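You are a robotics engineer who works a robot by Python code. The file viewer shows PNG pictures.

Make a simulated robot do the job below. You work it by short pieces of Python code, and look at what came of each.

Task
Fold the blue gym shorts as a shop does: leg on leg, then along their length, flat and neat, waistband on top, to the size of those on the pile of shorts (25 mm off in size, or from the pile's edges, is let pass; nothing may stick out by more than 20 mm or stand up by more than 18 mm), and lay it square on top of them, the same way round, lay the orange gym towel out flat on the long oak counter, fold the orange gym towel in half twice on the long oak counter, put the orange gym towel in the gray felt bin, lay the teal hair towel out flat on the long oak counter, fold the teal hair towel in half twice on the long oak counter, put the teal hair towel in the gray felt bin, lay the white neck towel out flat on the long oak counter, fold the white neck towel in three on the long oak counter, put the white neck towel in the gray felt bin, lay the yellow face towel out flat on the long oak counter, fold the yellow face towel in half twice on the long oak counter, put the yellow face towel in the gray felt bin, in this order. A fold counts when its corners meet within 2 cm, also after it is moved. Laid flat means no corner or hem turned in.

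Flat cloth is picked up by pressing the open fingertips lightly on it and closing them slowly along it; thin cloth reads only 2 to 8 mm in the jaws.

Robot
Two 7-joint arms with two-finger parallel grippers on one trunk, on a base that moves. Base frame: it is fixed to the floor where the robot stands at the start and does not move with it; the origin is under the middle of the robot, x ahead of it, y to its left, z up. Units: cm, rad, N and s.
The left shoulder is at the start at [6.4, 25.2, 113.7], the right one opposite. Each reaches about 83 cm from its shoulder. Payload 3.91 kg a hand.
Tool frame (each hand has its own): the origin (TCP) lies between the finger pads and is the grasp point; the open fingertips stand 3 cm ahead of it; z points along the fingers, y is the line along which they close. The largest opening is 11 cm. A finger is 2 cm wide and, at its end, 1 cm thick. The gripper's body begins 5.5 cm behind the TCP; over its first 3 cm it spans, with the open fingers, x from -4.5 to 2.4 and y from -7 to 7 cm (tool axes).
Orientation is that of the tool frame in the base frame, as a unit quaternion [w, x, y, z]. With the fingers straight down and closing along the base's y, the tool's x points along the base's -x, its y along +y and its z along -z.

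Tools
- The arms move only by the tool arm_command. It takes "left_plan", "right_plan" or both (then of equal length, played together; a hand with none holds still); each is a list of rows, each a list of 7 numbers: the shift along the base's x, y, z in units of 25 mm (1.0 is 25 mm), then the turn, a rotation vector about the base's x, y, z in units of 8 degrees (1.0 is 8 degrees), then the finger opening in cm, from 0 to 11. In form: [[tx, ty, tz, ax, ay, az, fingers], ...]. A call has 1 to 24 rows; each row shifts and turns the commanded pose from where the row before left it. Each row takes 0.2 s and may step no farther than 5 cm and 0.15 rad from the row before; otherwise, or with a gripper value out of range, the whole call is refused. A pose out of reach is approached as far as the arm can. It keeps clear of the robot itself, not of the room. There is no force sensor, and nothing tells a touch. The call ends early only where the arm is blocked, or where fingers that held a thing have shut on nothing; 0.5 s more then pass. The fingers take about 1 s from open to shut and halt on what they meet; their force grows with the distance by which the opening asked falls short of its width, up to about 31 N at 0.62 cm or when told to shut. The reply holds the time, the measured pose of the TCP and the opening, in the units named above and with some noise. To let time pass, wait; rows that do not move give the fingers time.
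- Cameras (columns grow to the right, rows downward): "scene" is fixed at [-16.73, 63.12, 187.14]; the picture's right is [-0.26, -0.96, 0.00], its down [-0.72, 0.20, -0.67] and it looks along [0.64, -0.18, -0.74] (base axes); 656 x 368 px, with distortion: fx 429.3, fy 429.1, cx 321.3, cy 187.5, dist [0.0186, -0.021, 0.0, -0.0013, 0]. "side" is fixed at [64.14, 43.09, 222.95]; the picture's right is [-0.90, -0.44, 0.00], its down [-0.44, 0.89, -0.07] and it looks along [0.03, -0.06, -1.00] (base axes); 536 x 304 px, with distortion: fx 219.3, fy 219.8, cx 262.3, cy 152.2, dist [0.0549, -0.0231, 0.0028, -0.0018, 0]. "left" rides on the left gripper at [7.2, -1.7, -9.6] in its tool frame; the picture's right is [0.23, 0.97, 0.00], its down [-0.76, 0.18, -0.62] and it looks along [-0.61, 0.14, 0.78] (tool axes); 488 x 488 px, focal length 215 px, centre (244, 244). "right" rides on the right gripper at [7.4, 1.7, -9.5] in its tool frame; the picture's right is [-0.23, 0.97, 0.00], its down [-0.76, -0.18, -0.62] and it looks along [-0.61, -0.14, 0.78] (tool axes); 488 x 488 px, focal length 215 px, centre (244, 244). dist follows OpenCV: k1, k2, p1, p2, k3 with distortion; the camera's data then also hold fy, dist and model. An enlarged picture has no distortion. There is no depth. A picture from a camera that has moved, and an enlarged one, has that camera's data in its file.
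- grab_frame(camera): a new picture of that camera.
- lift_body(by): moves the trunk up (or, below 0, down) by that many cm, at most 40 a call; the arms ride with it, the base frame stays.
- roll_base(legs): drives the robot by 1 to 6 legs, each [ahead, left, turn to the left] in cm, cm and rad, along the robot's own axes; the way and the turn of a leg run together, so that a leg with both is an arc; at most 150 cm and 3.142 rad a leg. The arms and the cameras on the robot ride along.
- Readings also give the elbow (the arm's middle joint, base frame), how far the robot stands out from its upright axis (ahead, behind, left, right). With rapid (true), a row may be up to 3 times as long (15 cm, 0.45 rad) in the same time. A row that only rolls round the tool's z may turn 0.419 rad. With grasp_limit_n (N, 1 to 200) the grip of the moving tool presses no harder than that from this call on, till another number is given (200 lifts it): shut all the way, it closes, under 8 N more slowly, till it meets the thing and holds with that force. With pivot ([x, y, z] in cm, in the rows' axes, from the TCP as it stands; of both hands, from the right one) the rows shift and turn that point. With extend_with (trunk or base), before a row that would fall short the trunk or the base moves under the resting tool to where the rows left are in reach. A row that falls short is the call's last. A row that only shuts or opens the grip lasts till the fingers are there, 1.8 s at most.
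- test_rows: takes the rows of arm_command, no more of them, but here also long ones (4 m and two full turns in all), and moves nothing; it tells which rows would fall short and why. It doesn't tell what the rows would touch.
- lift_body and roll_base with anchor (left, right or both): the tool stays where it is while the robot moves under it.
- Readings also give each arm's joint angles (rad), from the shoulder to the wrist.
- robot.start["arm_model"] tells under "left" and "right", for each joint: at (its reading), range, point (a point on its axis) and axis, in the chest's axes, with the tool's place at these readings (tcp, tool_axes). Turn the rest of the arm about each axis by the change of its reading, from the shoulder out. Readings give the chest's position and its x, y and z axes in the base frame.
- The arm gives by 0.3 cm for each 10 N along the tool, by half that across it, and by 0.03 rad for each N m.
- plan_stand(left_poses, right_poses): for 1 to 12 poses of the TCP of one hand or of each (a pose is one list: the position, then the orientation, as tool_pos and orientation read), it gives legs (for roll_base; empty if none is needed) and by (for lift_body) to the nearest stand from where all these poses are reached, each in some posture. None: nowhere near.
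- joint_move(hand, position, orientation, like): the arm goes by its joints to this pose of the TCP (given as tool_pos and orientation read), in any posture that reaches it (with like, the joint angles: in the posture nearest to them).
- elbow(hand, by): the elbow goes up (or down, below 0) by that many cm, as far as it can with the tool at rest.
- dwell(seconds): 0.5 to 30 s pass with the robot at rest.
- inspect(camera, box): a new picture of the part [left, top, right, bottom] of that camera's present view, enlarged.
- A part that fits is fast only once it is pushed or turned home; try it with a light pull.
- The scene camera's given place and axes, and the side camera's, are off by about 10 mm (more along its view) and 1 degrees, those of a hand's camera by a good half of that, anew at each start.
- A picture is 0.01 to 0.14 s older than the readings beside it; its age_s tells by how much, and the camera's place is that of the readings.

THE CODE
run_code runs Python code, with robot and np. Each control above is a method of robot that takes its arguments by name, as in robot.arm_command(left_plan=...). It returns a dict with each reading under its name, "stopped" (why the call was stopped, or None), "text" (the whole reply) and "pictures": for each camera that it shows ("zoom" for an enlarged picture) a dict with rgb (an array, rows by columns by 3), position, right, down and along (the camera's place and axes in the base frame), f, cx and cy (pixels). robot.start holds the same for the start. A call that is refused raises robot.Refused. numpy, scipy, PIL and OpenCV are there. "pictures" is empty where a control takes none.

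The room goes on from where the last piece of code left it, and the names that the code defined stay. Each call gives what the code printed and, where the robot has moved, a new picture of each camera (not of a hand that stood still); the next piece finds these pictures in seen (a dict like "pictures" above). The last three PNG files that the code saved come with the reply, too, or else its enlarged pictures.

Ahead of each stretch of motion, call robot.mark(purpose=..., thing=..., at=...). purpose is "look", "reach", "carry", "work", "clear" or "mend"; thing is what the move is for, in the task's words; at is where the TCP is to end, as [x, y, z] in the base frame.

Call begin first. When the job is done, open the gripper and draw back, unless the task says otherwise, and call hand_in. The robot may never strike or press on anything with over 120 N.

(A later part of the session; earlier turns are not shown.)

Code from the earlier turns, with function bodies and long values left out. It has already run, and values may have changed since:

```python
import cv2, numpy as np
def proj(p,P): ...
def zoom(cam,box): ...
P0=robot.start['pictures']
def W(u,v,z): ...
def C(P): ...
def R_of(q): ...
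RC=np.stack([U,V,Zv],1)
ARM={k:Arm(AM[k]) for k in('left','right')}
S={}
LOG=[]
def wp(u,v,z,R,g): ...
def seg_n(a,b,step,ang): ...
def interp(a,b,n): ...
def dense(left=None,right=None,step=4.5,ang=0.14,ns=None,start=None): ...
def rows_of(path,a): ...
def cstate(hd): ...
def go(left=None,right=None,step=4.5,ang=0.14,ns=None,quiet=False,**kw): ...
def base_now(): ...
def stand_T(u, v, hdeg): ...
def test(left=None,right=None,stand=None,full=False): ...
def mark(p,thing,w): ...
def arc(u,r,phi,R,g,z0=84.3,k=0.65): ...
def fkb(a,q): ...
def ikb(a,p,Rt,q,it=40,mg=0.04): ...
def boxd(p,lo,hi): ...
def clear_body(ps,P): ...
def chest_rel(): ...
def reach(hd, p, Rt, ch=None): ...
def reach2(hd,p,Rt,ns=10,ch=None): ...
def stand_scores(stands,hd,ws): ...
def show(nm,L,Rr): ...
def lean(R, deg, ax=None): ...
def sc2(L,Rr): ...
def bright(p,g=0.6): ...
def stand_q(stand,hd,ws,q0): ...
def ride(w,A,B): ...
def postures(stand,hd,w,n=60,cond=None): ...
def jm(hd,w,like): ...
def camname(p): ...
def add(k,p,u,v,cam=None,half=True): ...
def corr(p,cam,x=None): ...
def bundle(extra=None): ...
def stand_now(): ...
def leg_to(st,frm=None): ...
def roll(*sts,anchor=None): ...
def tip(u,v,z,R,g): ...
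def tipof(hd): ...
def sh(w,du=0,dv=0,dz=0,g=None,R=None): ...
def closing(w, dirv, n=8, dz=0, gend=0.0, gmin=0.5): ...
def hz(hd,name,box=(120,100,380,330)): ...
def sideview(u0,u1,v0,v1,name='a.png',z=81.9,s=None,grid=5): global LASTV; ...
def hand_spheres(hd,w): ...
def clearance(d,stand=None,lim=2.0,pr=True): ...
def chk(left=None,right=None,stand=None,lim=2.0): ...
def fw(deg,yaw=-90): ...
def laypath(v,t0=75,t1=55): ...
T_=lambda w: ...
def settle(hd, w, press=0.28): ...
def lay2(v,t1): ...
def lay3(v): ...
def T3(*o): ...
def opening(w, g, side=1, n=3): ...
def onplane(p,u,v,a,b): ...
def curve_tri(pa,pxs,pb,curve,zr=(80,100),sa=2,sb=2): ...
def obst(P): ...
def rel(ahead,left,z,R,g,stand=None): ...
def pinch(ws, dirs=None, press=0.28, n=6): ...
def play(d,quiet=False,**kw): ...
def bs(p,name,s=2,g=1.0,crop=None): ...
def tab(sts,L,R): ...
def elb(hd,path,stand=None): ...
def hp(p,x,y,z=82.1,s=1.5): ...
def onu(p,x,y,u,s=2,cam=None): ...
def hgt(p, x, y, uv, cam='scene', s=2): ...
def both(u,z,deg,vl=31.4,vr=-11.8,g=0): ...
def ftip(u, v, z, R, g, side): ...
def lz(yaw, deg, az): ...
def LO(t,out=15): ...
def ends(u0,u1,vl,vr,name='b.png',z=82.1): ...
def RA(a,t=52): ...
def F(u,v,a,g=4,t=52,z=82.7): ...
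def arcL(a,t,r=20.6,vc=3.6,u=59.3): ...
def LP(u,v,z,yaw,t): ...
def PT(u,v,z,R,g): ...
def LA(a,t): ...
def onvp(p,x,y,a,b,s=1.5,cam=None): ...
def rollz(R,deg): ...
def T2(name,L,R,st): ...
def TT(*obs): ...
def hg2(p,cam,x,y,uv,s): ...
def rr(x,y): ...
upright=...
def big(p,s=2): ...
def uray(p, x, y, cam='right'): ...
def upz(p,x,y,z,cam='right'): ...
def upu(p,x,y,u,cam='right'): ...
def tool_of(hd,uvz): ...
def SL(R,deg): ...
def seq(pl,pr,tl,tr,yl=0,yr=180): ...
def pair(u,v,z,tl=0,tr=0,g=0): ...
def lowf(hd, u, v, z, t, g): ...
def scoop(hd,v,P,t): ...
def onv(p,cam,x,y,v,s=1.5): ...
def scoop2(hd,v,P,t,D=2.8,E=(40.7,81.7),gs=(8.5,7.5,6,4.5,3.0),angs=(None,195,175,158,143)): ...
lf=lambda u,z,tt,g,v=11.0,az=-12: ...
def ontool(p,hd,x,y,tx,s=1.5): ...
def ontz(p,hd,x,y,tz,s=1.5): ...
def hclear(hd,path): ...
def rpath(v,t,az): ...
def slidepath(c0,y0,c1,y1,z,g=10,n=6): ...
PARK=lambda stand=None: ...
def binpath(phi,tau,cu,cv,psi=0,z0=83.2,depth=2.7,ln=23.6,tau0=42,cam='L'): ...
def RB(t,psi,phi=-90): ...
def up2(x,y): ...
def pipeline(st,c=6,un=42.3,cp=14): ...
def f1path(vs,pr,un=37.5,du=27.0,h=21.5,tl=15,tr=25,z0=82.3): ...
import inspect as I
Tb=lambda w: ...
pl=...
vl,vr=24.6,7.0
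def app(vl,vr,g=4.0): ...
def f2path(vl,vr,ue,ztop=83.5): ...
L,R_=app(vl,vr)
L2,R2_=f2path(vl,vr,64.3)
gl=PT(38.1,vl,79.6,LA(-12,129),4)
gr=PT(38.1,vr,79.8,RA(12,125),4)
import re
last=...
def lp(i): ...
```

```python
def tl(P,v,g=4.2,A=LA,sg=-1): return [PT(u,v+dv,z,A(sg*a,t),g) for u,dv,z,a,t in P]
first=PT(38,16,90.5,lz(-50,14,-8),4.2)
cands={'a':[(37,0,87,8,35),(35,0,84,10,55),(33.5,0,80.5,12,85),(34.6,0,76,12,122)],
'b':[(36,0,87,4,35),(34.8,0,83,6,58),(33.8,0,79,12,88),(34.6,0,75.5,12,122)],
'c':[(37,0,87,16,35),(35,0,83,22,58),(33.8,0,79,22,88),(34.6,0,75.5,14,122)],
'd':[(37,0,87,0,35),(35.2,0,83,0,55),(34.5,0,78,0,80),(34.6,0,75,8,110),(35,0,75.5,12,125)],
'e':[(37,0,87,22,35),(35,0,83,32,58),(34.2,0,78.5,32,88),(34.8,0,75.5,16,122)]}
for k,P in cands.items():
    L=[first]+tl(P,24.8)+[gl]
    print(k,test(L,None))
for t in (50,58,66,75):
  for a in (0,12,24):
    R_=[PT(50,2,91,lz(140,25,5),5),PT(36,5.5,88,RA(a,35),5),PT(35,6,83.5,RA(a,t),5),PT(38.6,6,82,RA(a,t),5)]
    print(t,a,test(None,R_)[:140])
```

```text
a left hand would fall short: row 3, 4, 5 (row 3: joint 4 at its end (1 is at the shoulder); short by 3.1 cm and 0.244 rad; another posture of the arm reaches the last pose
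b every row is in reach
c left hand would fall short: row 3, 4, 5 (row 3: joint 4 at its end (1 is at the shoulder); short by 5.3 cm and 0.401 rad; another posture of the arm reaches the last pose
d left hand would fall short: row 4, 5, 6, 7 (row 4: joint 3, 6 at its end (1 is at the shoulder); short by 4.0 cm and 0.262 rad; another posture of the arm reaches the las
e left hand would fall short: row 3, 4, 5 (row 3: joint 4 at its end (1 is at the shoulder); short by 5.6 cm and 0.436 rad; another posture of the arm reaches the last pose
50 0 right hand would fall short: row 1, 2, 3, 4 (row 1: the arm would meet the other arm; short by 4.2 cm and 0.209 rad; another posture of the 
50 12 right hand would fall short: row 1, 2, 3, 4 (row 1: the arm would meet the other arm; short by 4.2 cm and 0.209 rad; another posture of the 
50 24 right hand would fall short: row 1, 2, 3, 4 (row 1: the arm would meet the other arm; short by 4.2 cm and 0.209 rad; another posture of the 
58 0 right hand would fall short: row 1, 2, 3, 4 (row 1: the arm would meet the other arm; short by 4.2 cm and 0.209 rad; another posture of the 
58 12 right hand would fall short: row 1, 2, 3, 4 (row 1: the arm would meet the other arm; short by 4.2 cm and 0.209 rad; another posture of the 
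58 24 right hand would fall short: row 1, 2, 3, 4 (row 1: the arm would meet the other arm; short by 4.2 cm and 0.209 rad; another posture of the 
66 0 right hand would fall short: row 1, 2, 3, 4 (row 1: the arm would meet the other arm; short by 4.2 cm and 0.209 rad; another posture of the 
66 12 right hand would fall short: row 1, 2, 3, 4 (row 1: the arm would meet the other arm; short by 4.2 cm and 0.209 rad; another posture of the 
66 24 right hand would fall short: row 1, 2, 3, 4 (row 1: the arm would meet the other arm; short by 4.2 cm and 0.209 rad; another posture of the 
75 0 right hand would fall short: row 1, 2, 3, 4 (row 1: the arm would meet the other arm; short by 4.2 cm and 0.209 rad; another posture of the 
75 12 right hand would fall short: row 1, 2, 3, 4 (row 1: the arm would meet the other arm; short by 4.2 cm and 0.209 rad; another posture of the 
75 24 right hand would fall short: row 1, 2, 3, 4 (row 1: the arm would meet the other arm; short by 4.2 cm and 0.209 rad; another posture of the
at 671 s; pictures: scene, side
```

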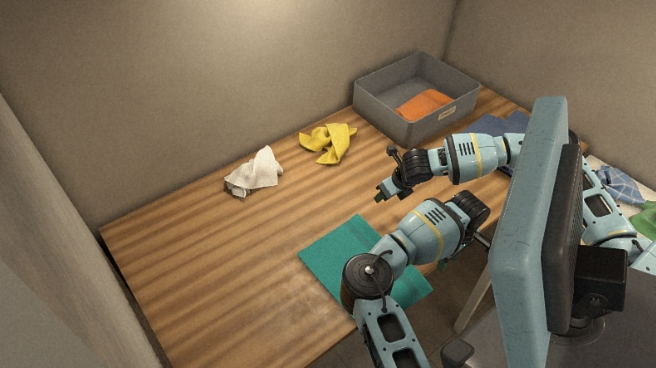

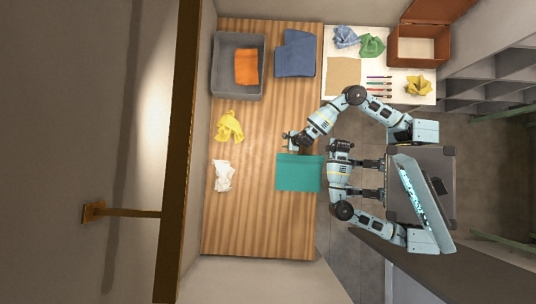

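```python
sideview(30,46,-2,32,'a.png',grid=2)
print(hg2(pl,'left',378,244,(35.65,4.9),1.5), hg2(pl,'left',440,256,(36.5,7),1.5),hg2(pl,'left',520,284,(37.3,10),1.5))
q=proj(P0['scene'],W(37,9,81)); x,y=q
p4=zoom('scene',(int(x-35),int(y-22),int(x+35),int(y+22))); bs(p4,'b.png',1.5,1.5)
Lb=[first]+tl(cands['b'],24.8)
for t in (50,62,75):
  for a in (0,12):
    R_=[PT(52,-2,91,lz(150,22,5),5),PT(39,2,89,lz(105,30,a),5),PT(34,5,85.5,RA(a,t-8),5),PT(33.5,6,83,RA(a,t),5),PT(34,6,83,RA(a,t),5),PT(38.4,6,81.8,RA(a,t),5)]
    print(t,a,test(Lb+[gl],R_)[:200])
```

```text
(array([35.9,  4.2, 81.8]), 1.47) (array([36.3,  6.8, 80.9]), 0.27) (array([36.8, 10.3, 81.5]), 0.94)
50 0 right hand would fall short: row 3, 4, 5, 6 (row 3: joint 4 at its end (1 is at the shoulder); short by 7.1 cm and 0.332 rad; another posture of the arm reaches the last 
50 12 right hand would fall short: row 2, 3, 4, 5, 6 (row 2: joint 4 at its end (1 is at the shoulder); short by 0.5 cm and 0.017 rad; another posture of the arm reaches the la
62 0 right hand would fall short: row 3, 4, 5, 6 (row 3: joint 4 at its end (1 is at the shoulder); short by 7.7 cm and 0.471 rad; another posture of the arm reaches the last 
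62 12 right hand would fall short: row 2, 3, 4, 5, 6 (row 2: joint 4 at its end (1 is at the shoulder); short by 0.5 cm and 0.017 rad; another posture of the arm reaches the la
75 0 right hand would fall short: row 3, 4, 5, 6 (row 3: joint 4 at its end (1 is at the shoulder); short by 8.4 cm and 0.681 rad; another posture of the arm reaches the last 
75 12 right hand would fall short: row 2, 3, 4, 5, 6 (row 2: joint 4 at its end (1 is at the shoulder); short by 0.5 cm and 0.017 rad; another posture of the arm reaches the la
at 671 s; pictures: scene, side, a.png, b.png
```

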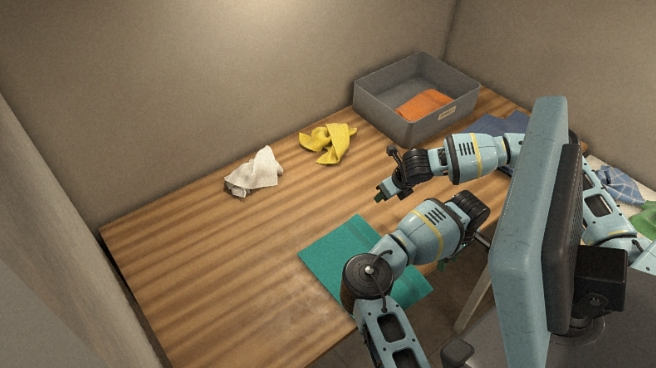

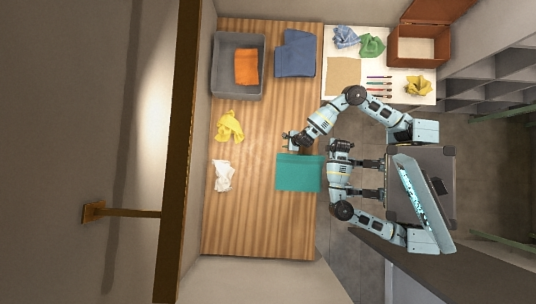

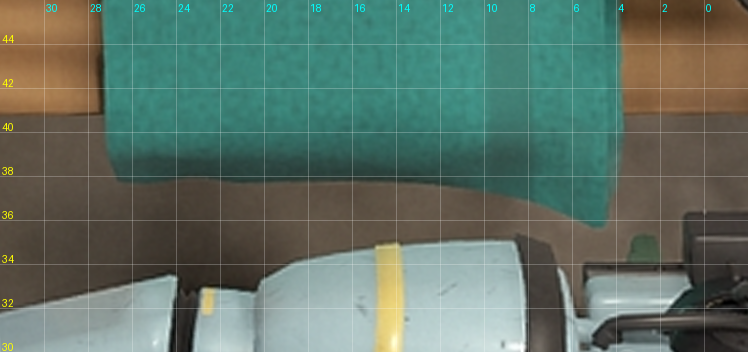

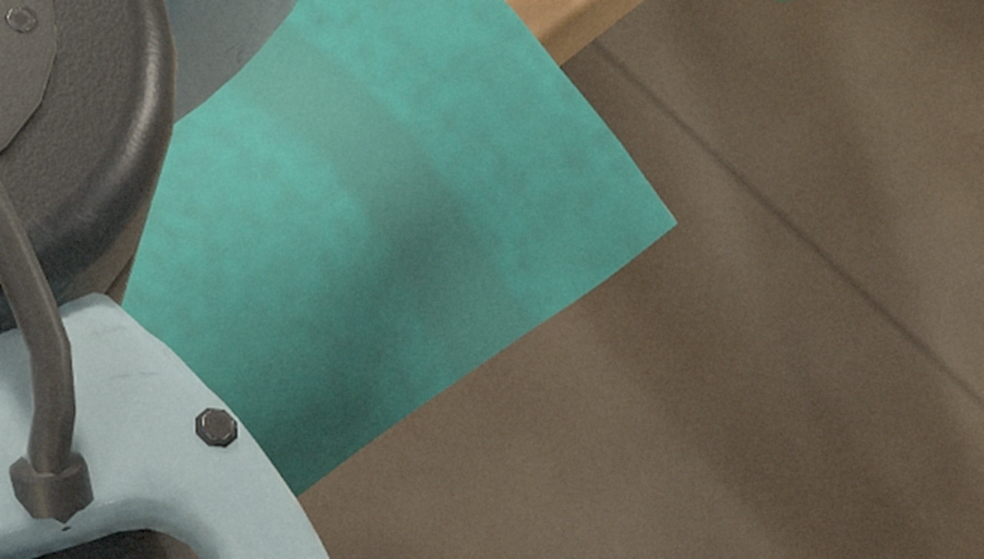

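```python
for t in (52,60,68,76):
  for a in (0,6,12):
    R_=[PT(53,-2,90.5,lz(150,22,5),5),PT(43,-1,88,lz(110,32,a),6),PT(39,0,84.8,RA(a,t-10),6),PT(38.4,1,82,RA(a,t),6),PT(38.4,3,81.8,RA(a,t),6),PT(38.4,6,81.8,RA(a,t),6)]
    print(t,a,test(Lb+[gl],R_)[:150])
```

```text
52 0 right hand would fall short: row 3, 4, 5 (row 3: joint 4 at its end (1 is at the shoulder); short by 2.4 cm and 0.157 rad; another posture of the arm 
52 6 right hand would fall short: row 3, 4, 5 (row 3: joint 4 at its end (1 is at the shoulder); short by 2.9 cm and 0.157 rad; another posture of the arm 
52 12 right hand would fall short: row 3, 4, 5, 6 (row 3: joint 4 at its end (1 is at the shoulder); short by 2.9 cm and 0.105 rad; another posture of the a
60 0 right hand would fall short: row 3, 4, 5 (row 3: joint 4 at its end (1 is at the shoulder); short by 3.6 cm and 0.262 rad; another posture of the arm 
60 6 right hand would fall short: row 3, 4, 5 (row 3: joint 4 at its end (1 is at the shoulder); short by 3.9 cm and 0.262 rad; another posture of the arm 
60 12 right hand would fall short: row 3, 4, 5, 6 (row 3: joint 4 at its end (1 is at the shoulder); short by 4.0 cm and 0.227 rad; another posture of the a
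68 0 right hand would fall short: row 3, 4, 5 (row 3: joint 4 at its end (1 is at the shoulder); short by 4.4 cm and 0.384 rad; another posture of the arm 
68 6 right hand would fall short: row 3, 4, 5, 6 (row 3: joint 4 at its end (1 is at the shoulder); short by 4.6 cm and 0.367 rad; another posture of the a
68 12 right hand would fall short: row 3, 4, 5, 6 (row 3: joint 4 at its end (1 is at the shoulder); short by 4.7 cm and 0.349 rad; another posture of the a
76 0 right hand would fall short: row 3, 4, 5 (row 3: joint 4 at its end (1 is at the shoulder); short by 5.1 cm and 0.506 rad; another posture of the arm 
76 6 right hand would fall short: row 3, 4, 5 (row 3: joint 4 at its end (1 is at the shoulder); short by 5.2 cm and 0.489 rad; another posture of the arm 
76 12 right hand would fall short: row 3, 4, 5, 6 (row 3: joint 4 at its end (1 is at the shoulder); short by 5.3 cm and 0.471 rad; another posture of the a
at 671 s; pictures: scene, side
```

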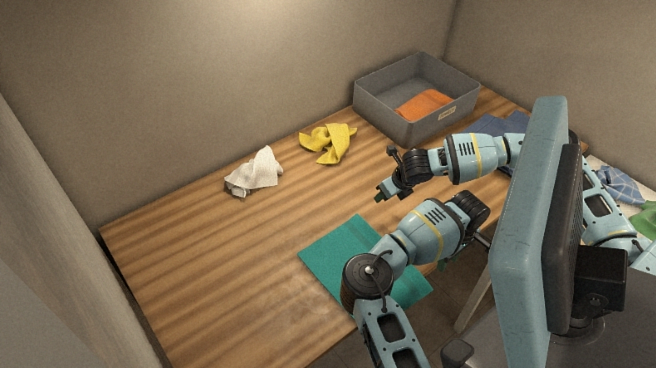

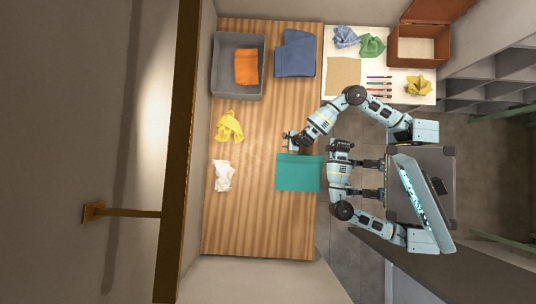

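```python
def q4(hd,path,stand=None):
    pc=np.array(S['chest position']);Rc=np.array(S['chest axes']).T
    if stand:
        o=ride([pc,Rc,0],stand_now(),stand);pc,Rc=o[0],o[1]
    q=np.array(S[hd+'_joint angles']);out=[]
    for w in path:
        q,ep,er,ps=ARM[hd].ik((w[0]-pc)@Rc,Rc.T@w[1],q,it=40)
        out.append((round(float(q[3]),2),round(float(ep),1)))
    return out
for t in (50,58,66):
  for a in (0,-8,-14):
    R_=[PT(53,-2,90.5,lz(150,18,5),5),PT(42,-.5,87,lz(105,25,a),6),PT(38.8,1,83.3,RA(a,38),6),PT(38.4,2.2,81.3,RA(a,46),6),PT(38.4,4,81.5,RA(a,(t+46)/2),6),PT(38.4,6,81.8,RA(a,t),6)]
    print(t,a,test(Lb+[gl],R_)[:130],q4('right',R_))
```

```text
50 0 every row is in reach [(1.91, 0.0), (2.37, 0.0), (2.48, 0.9), (2.48, 0.1), (2.46, 0.0), (2.43, 0.0)]
50 -8 every row is in reach [(1.91, 0.0), (2.36, 0.0), (2.48, 0.0), (2.45, 0.0), (2.42, 0.0), (2.39, 0.0)]
50 -14 every row is in reach [(1.91, 0.0), (2.34, 0.0), (2.45, 0.0), (2.41, 0.0), (2.38, 0.0), (2.34, 0.0)]
58 0 every row is in reach [(1.91, 0.0), (2.37, 0.0), (2.48, 0.9), (2.48, 0.1), (2.45, 0.0), (2.41, 0.0)]
58 -8 every row is in reach [(1.91, 0.0), (2.36, 0.0), (2.48, 0.0), (2.45, 0.0), (2.41, 0.1), (2.36, 0.1)]
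58 -14 every row is in reach [(1.91, 0.0), (2.34, 0.0), (2.45, 0.0), (2.41, 0.0), (2.37, 0.0), (2.31, 0.0)]
66 0 every row is in reach [(1.91, 0.0), (2.37, 0.0), (2.48, 0.9), (2.48, 0.1), (2.44, 0.0), (2.37, 0.0)]
66 -8 every row is in reach [(1.91, 0.0), (2.36, 0.0), (2.48, 0.0), (2.45, 0.0), (2.4, 0.0), (2.31, 0.0)]
66 -14 every row is in reach [(1.91, 0.0), (2.34, 0.0), (2.45, 0.0), (2.41, 0.0), (2.36, 0.0), (2.27, 0.1)]
at 671 s; pictures: scene, side
```

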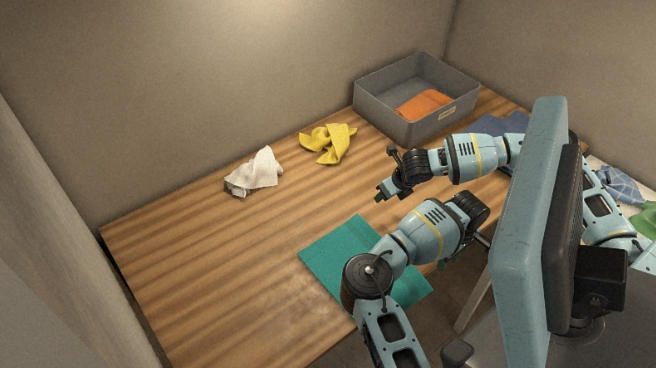

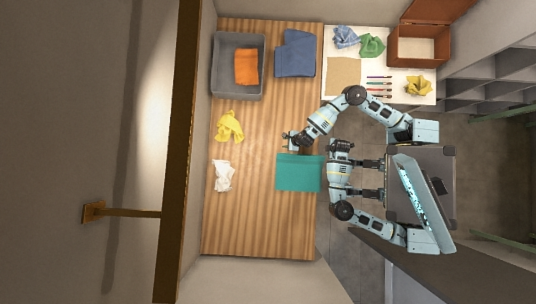

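```python
L=[first]+tl(cands['b'],24.8)
R_=[PT(53,-2,90.5,lz(150,18,5),5),PT(42.3,-.5,87,lz(105,25,-8),6),PT(39,1,83.5,RA(-9,38),6),PT(38.4,1.8,81.6,RA(-8,48),6),PT(38.3,2.0,81.4,RA(-6,60),6)]
rest=[PT(38.3,6,81.7,RA(0,66),6),PT(38.5,6,82.8,RA(-2,62),0),PT(40,6,85.5,RA(-4,48),0),PT(44.5,6,90.3,RA(-2,28),0),PT(53,6,91.5,RA(0,5),0),PT(64.3,6,83.6,RA(0,0),0)]
print(q4('right',R_+rest))
if chk(L,R_):
    mark('reach','teal hair towel',gl); go(L,R_,step=[4.5,4,3,3,3])
    pl=upright('left',(60,40,430,410),'b.png') if False else hz('left','b.png',(60,40,430,410))
    pr_=hz('right','c.png',(60,40,430,410))
    sideview(28,46,-2,32,'a.png',grid=2)
```

```text
[(1.91, 0.0), (2.35, 0.0), (2.47, 0.0), (2.46, 0.1), (2.42, 0.0), (2.37, 0.0), (2.4, 0.0), (2.44, 0.0), (2.26, 2.3), (1.65, 11.3), (0.75, 0.0)]
t 678.5 left uvz [32.01 25.37 73.95] g 4.06 err [-0.1   0.04  0.04] elbow [16. 52. 84.]
t 678.5 right uvz [35.51  2.32 83.  ] g 6.01 err [-0.2   0.05  0.1 ] elbow [ 34. -21. 103.]
at 678 s; pictures: scene, right, left, side, b.png, c.png, a.png
```

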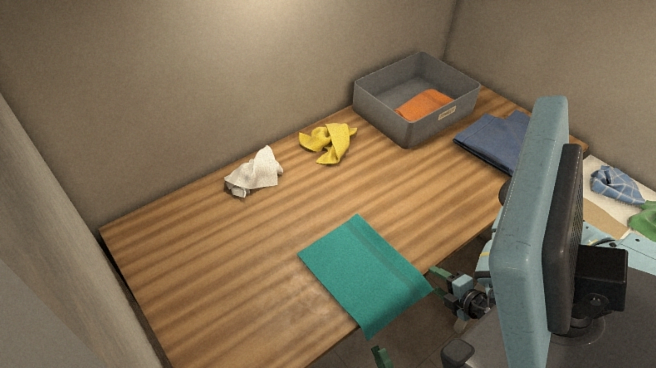

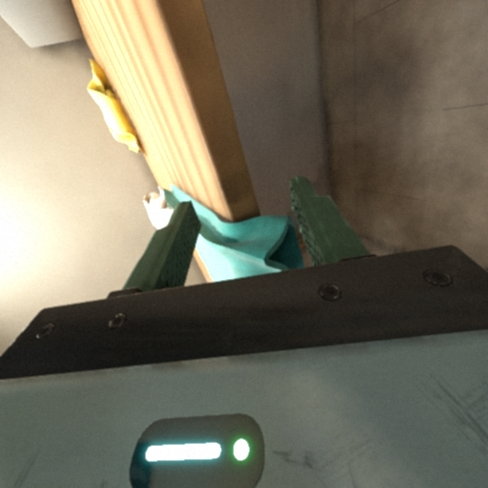

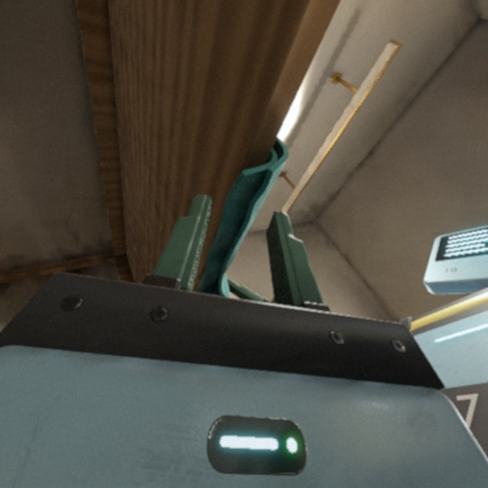

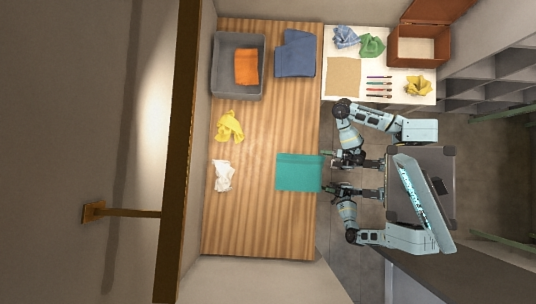

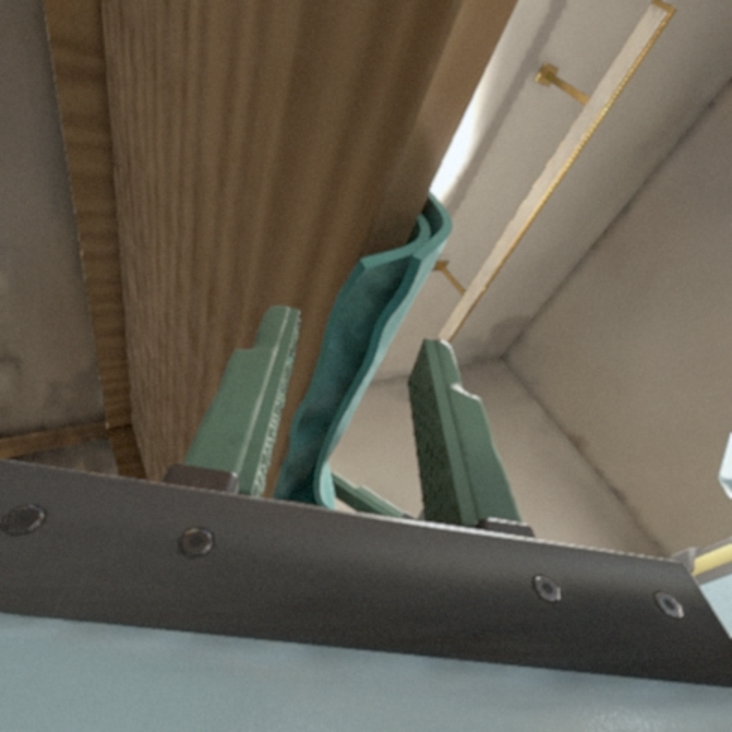

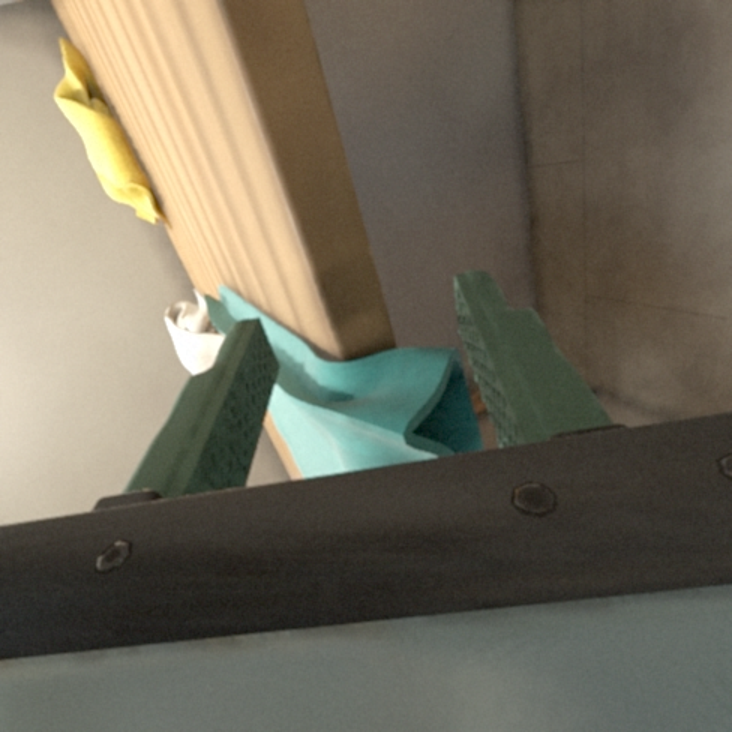

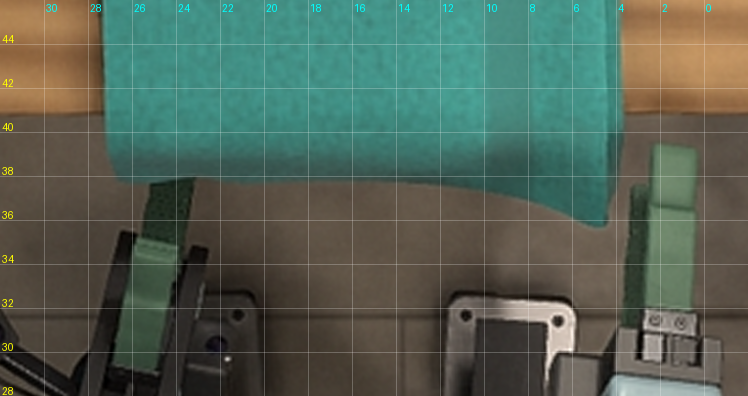

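```python
zl=zoom('left',(205,125,305,225)); bs(zl,'b.png',2,1.7)
zr=zoom('right',(205,185,325,305)); bs(zr,'c.png',2,1.4)
print(C(corr(zl,'left')['position']).round(1),C(corr(zr,'right')['position']).round(1))
q=proj(P0['scene'],W(38,25,79)); x,y=q
p4=zoom('scene',(int(x-30),int(y-22),int(x+30),int(y+18))); bs(p4,'a.png',1.5,1.6)
```

```text
[26.4 34.2 67.2] [26.1 -3.3 86.2]
at 678 s; pictures: b.png, c.png, a.png
```

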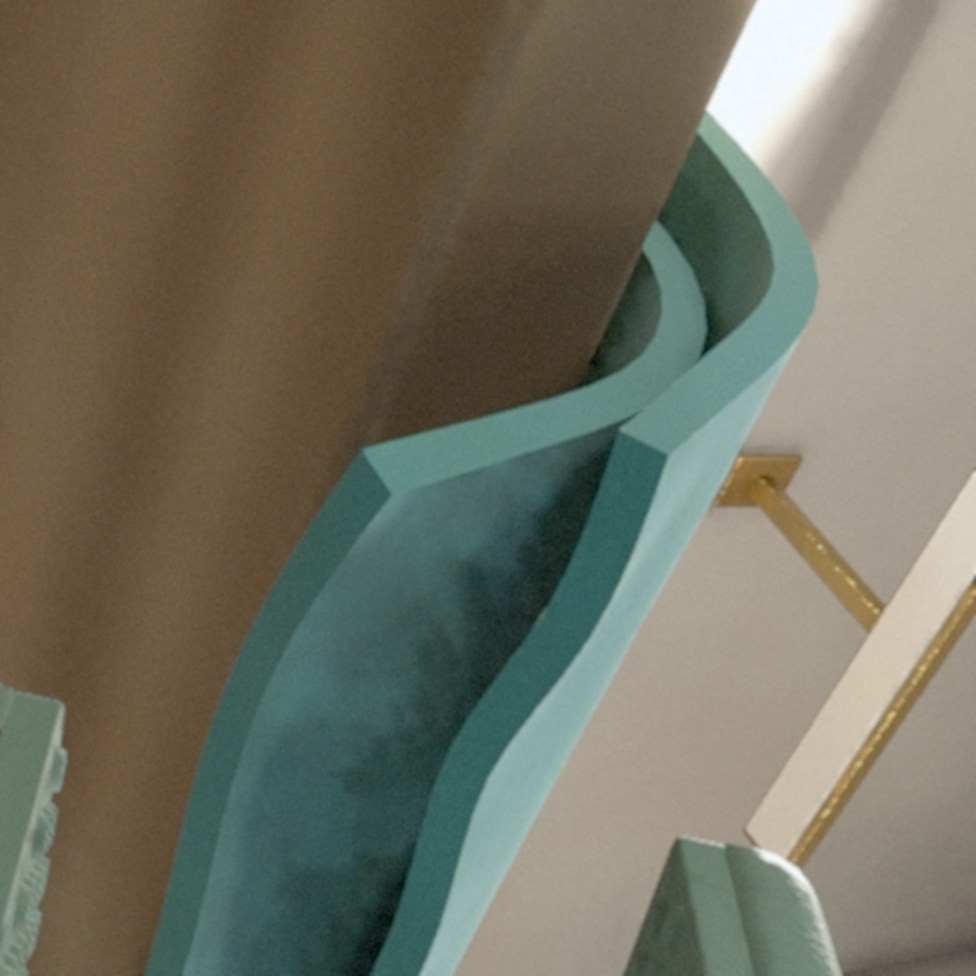

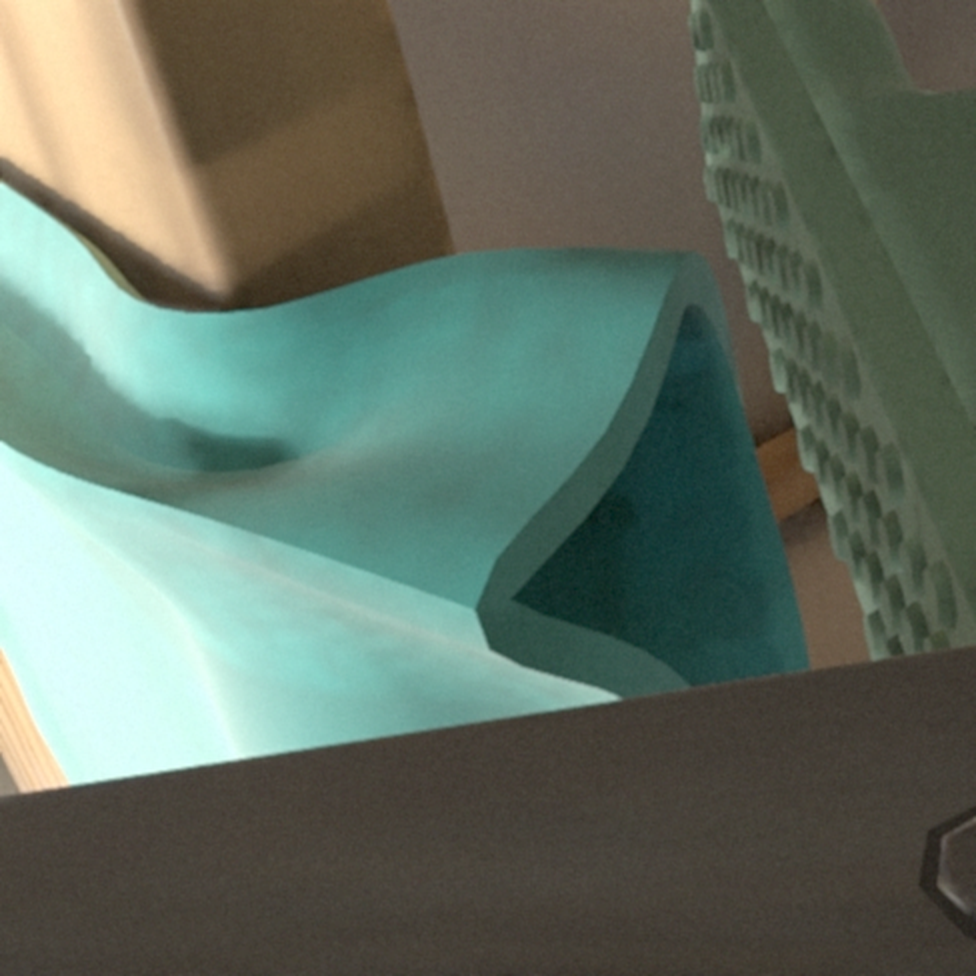

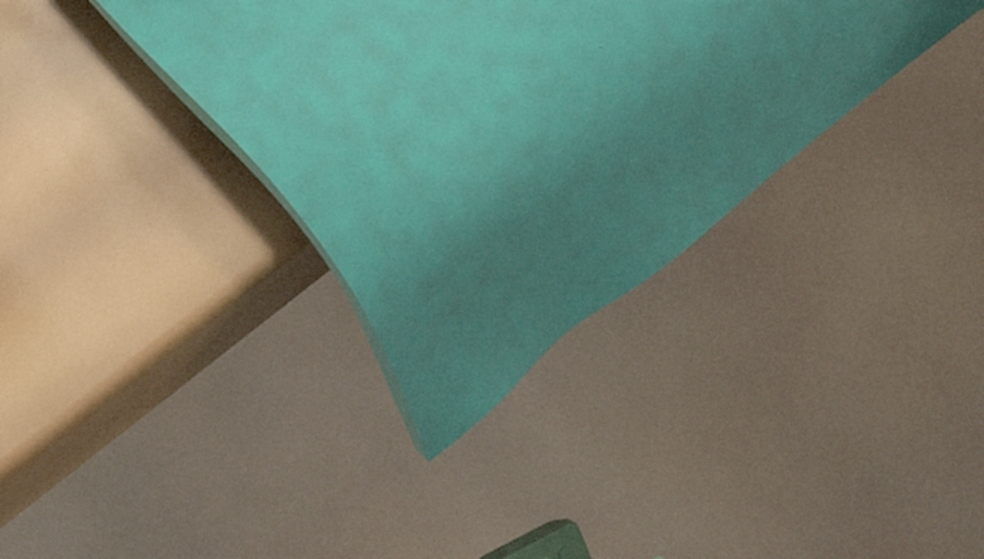

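```python
print('A',TT((zl,'left',665,455,2),(p4,'scene',430,460,1.5)))
for v in (25.6,26.1,26.6): print('B',onv(zl,'left',390,495,v,2),onv(zl,'left',362,450,v,2))
print('edge A',onu(zl,708,112,40.7,2,'left'),onu(zl,697,135,40.7,2,'left'),'edge B',onu(zl,655,220,40.7,2,'left'),onu(zl,643,250,40.7,2,'left'))
for v in (3.8,4.4,5): print('fold up',onv(zr,'right',480,610,v,2),'fold low',onv(zr,'right',700,255,v,2))
print(hg2(zr,'right',480,610,(35.65,4.6),2))
for v in (6,7,8): print('B edge',onv(zr,'right',760,460,v,2),onv(zr,'right',805,660,v,2))
```

```text
A (array([36.8, 26.8, 78.6]), 0.06)
B [37.8 25.6 77.1] [38.4 25.6 77.1]
B [37.1 26.1 76.5] [37.7 26.1 76.5]
B [36.5 26.6 75.9] [37.  26.6 76. ]
edge A [40.7 27.5 81.4] [40.7 27.3 81.4] edge B [40.7 26.5 81.3] [40.7 26.2 81.4]
fold up [34.9  3.8 82.4] fold low [37.5  3.8 78.4]
fold up [35.6  4.4 82.1] fold low [38.5  4.4 77.7]
fold up [36.4  5.  81.8] fold low [39.5  5.  77. ]
(array([35.7,  4.6, 82. ]), 0.12)
B edge [37.4  6.  78.2] [35.   6.  79.8]
B edge [38.6  7.  77.4] [36.   7.  79.1]
B edge [39.8  8.  76.5] [36.9  8.  78.4]
at 678 s; pictures: none, as the robot has not moved
```

```python
gl=PT(38.35,24.2,80.2,LA(-11,144),4.6); gr=PT(38.45,6.5,80.8,RA(4,118),5.8)
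L=[PT(35.3,24.5,75.5,LA(-11,134),4.5),PT(35.9,24.4,75.9,LA(-11,143),4.6),PT(37.2,24.3,78.1,LA(-11,144),4.6),gl]
R_=[PT(37.8,1.8,80.3,RA(-3,88),5.8),PT(38.2,1.8,80.6,RA(3,112),5.8),PT(38.4,3.5,80.8,RA(4,118),5.8),gr]
P=[(37.9,82,108),(39.3,85,66),(44.5,90.3,32),(53,91.5,5),(59,87.3,0),(64,83.6,0)]
L2=[PT(u,24.4,z,LA(-11*min(1,t/60),t),0) for u,z,t in P]
R2_=[PT(u,6.5,z,RA(a,t),0) for (u,z,t),a in zip([(38.2,82,92),(39.8,84.8,58)]+P[2:],(0,-6,-3,0,0,0))]
print(test(L+L2,R_+R2_)); clearance(dense(L+L2,R_+R2_,step=2.5),None,2.0)
```

```text
every row is in reach
at 678 s; pictures: scene, side
```

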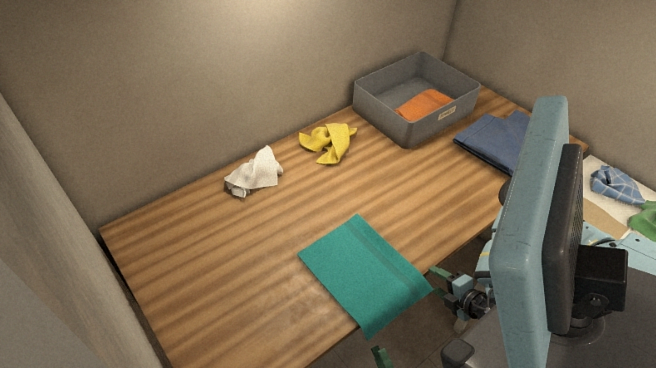

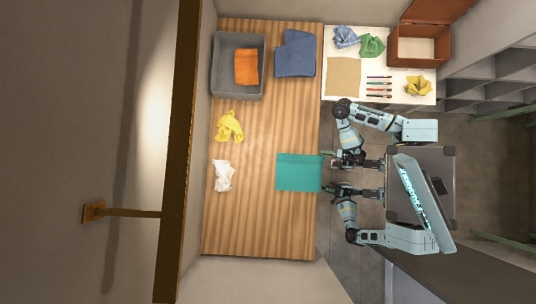

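```python
mark('reach','teal hair towel',gl); go(L,R_,step=[3,2,1.4,1.4])
pl=hz('left','b.png',(130,90,360,320)); pr_=hz('right','c.png',(130,90,360,320))
q=proj(P0['scene'],W(38,15,79)); x,y=q
p4=zoom('scene',(int(x-60),int(y-42),int(x+60),int(y+45))); bs(p4,'a.png',1.5,1.6)
```

```text
t 681.5 left uvz [36.53 24.62 77.83] g 4.66 err [-0.09  0.08  0.06] elbow [15. 48. 82.]
t 681.5 right uvz [35.64  6.38 79.55] g 5.71 err [-0.17  0.06  0.16] elbow [ 20. -21.  87.]
at 681 s; pictures: scene, right, left, side, b.png, c.png, a.png
```

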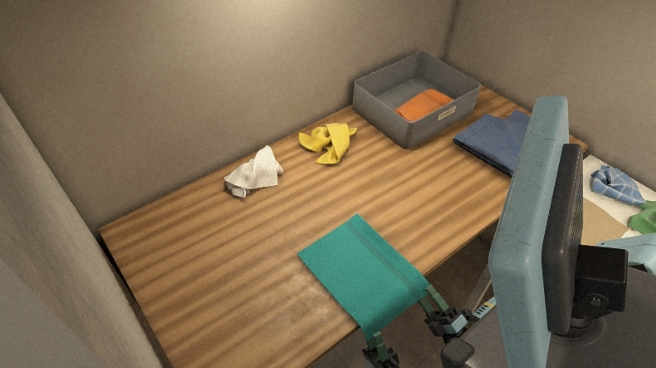

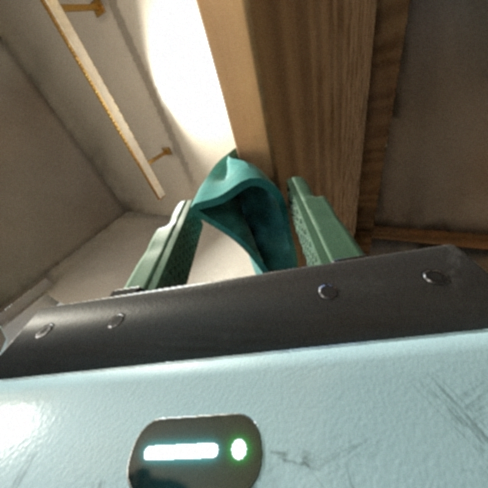

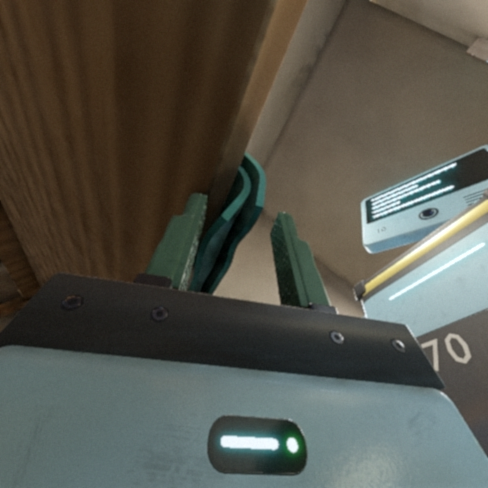

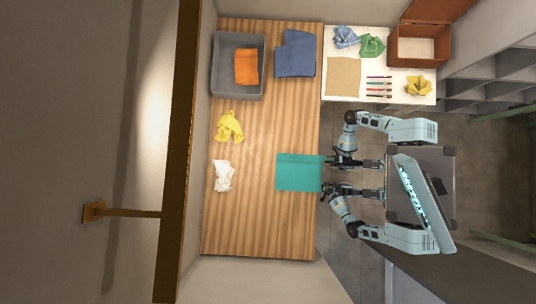

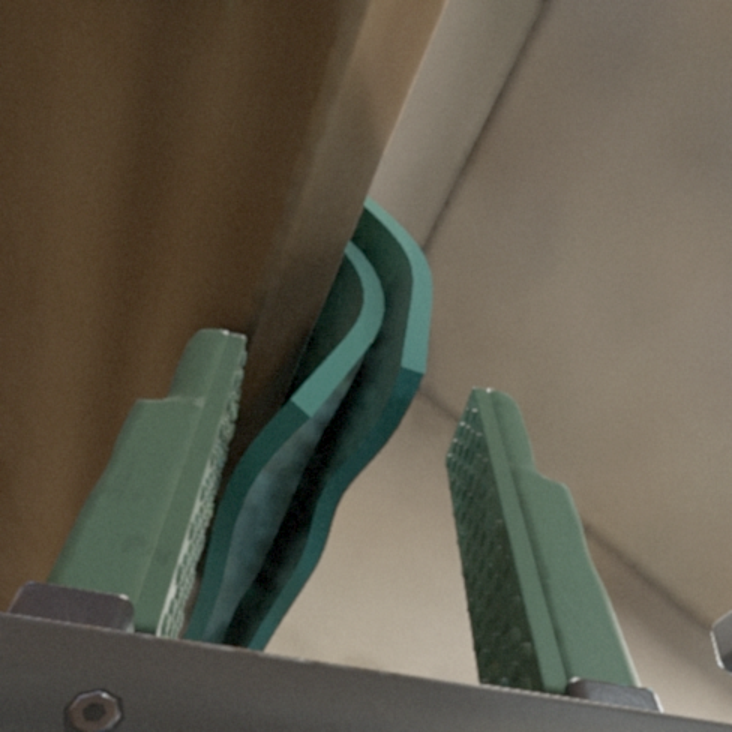

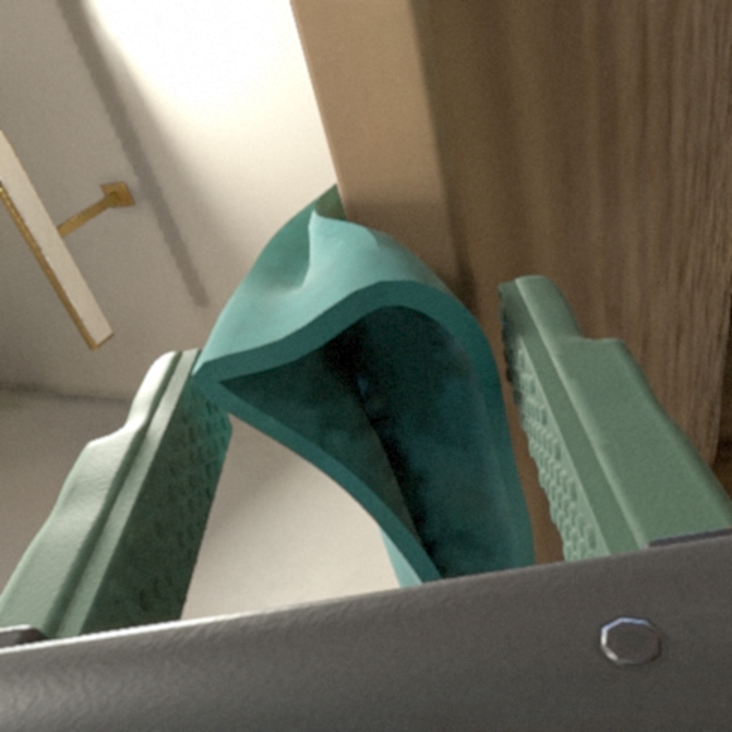

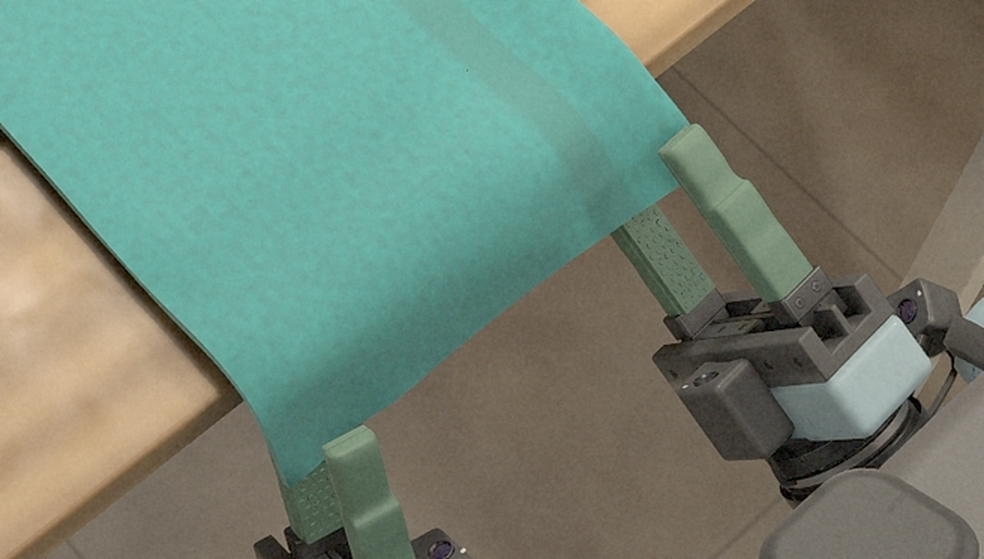

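```python
A_=TT((zl,'left',665,455,2),(pl,'left',425,373,1.5),(p4,'scene',290,484,1.5)); B_=TT((zl,'left',390,495,2),(pl,'left',313,419,1.5))
print(A_,tool_of('left',A_[0]),B_,tool_of('left',B_[0]))
F1=TT((zr,'right',480,610,2),(pr_,'right',194,375,1.5)); F2=TT((zr,'right',700,255,2),(pr_,'right',425,285,1.5))
print(F1,tool_of('right',F1[0]),F2,tool_of('right',F2[0]))
```

```text
(array([36.9, 26.7, 78.7]), 0.06) [2.2 0.7 0.7] (array([37.6, 25.7, 76.9]), 0.0) [ 1.3 -1.1 -0.3]
(array([35.6,  4.5, 82.1]), 0.09) [ 1.8 -2.5  1. ] (array([37.3,  3.8, 78.5]), 0.14) [2.6 1.4 0.7]
at 681 s; pictures: none, as the robot has not moved
```

```python
gl2=PT(38.4,24.2,80.2,LA(-11,144),0); gr2=PT(38.75,6.4,81.2,RA(4,116),0)
L=[sh(gl2,g=3.6),sh(gl2,g=2.4),sh(gl2,g=1.3),sh(gl2,g=0)]; R_=[sh(gr2,g=4.8),sh(gr2,g=3.0),sh(gr2,g=1.4),sh(gr2,g=0)]
go(L,R_,ns=[2,1,1,1])
pl=hz('left','b.png',(170,110,320,260)); pr_=hz('right','c.png',(170,110,320,260))
q=proj(P0['scene'],W(38,15,79)); x,y=q
p4=zoom('scene',(int(x-60),int(y-42),int(x+60),int(y+45))); bs(p4,'a.png',1.5,1.6)
```

```text
t 683.8 left uvz [36.65 24.59 77.83] g 0.50 err [-0.02  0.05  0.06] elbow [15. 48. 82.]
t 683.8 right uvz [35.86  6.31 80.06] g 0.74 err [-0.2   0.1   0.18] elbow [ 19. -22.  87.]
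at 684 s; pictures: scene, right, left, side, b.png, c.png, a.png
```

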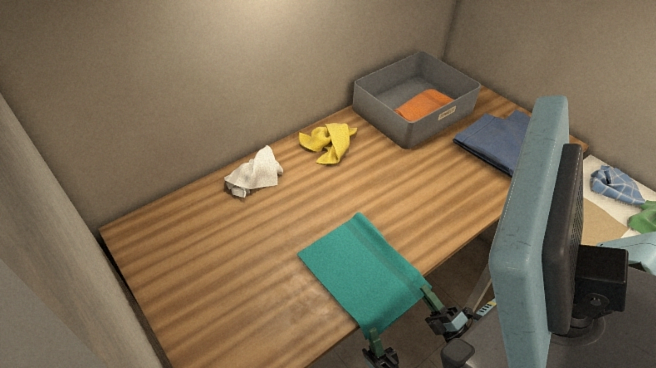

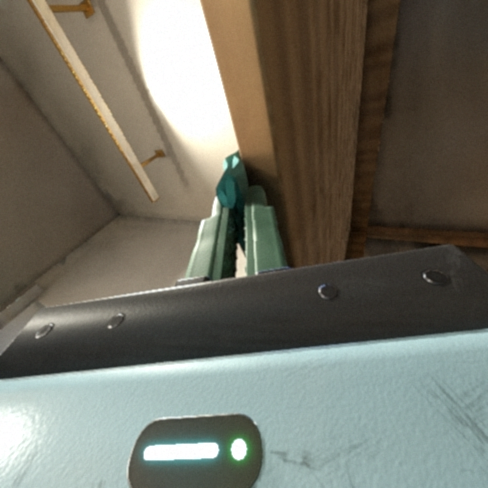

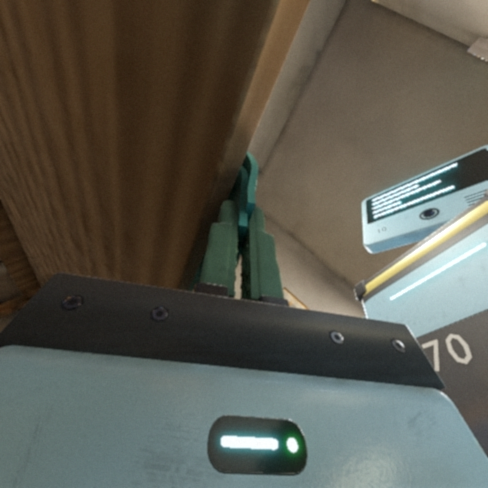

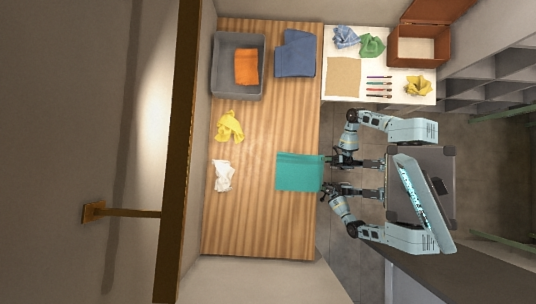

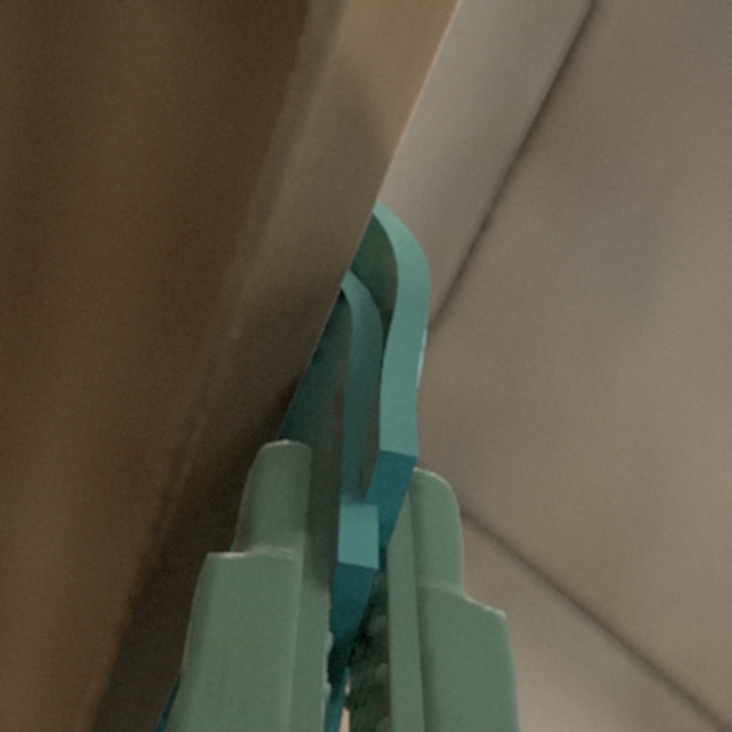

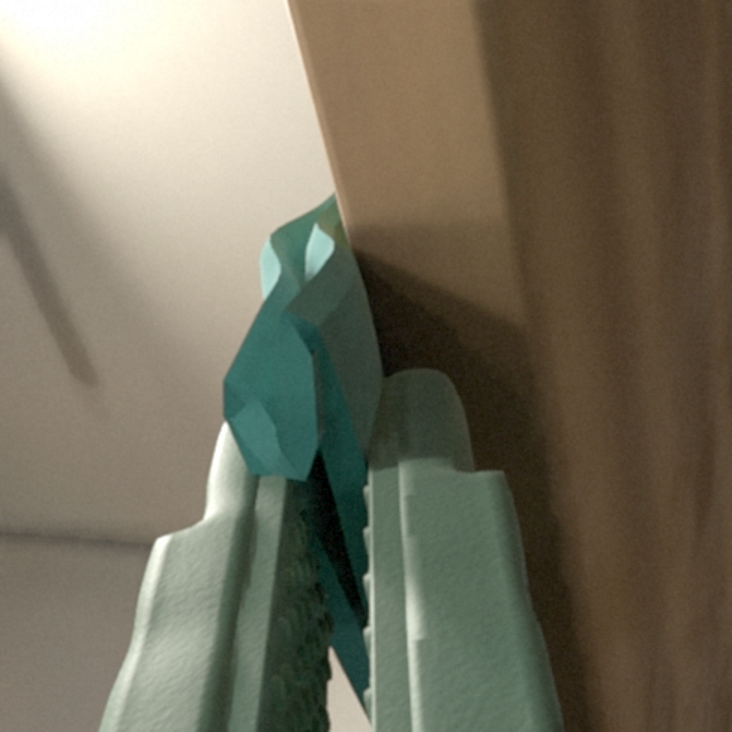

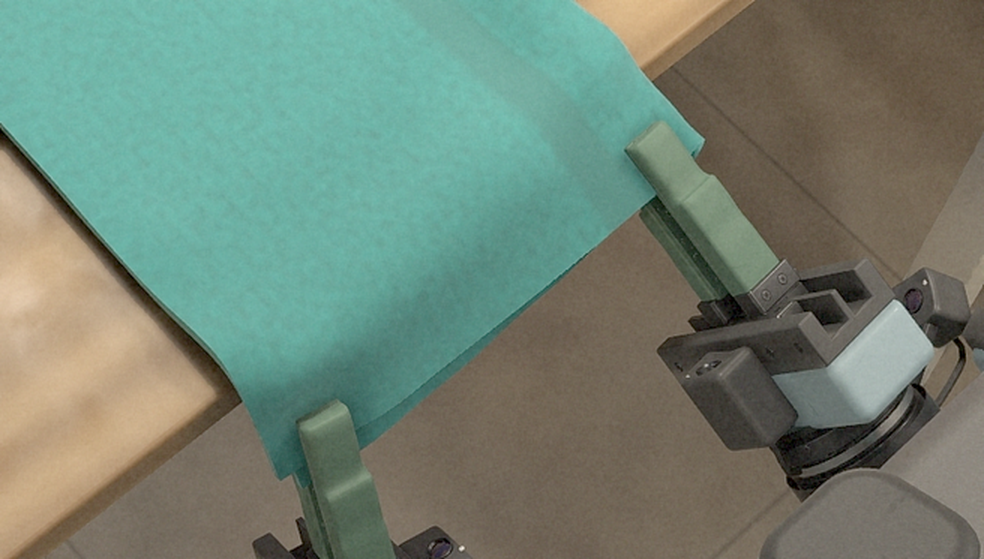

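```python
L=[PT(37.9,24.2,81.8,LA(-11,112),0),PT(38.6,24.2,83.7,LA(-11,80),0)]
R_=[PT(38.4,6.4,82.2,RA(0,92),0),PT(39.2,6.4,84,RA(-5,66),0)]
mark('work','teal hair towel',PT(64,24.2,83.6,LA(0,0),0))
if chk(L,R_):
    go(L,R_,step=2)
    pf=zoom('left',(0,0,488,488)); q=corr(pf,'left'); print(C(q['position']))
    x,y=proj(q,W(64,27,82.2)); 
    pf=zoom('left',(int(x-28),int(y-28),int(x+28),int(y+28))); bs(pf,'b.png',2,1.2)
    sideview(30,76,-4,36,'a.png')
```

```text
t 686.3 left uvz [35.64 24.81 84.36] g 0.50 err [-0.06  0.04  0.14] elbow [ 9. 58. 84.]
t 686.3 right uvz [36.38  6.68 85.37] g 0.71 err [-0.09  0.04  0.15] elbow [ 19. -22.  86.]
[27.33652569 33.97697967 84.39030584]
at 686 s; pictures: scene, right, left, side, b.png, a.png
```

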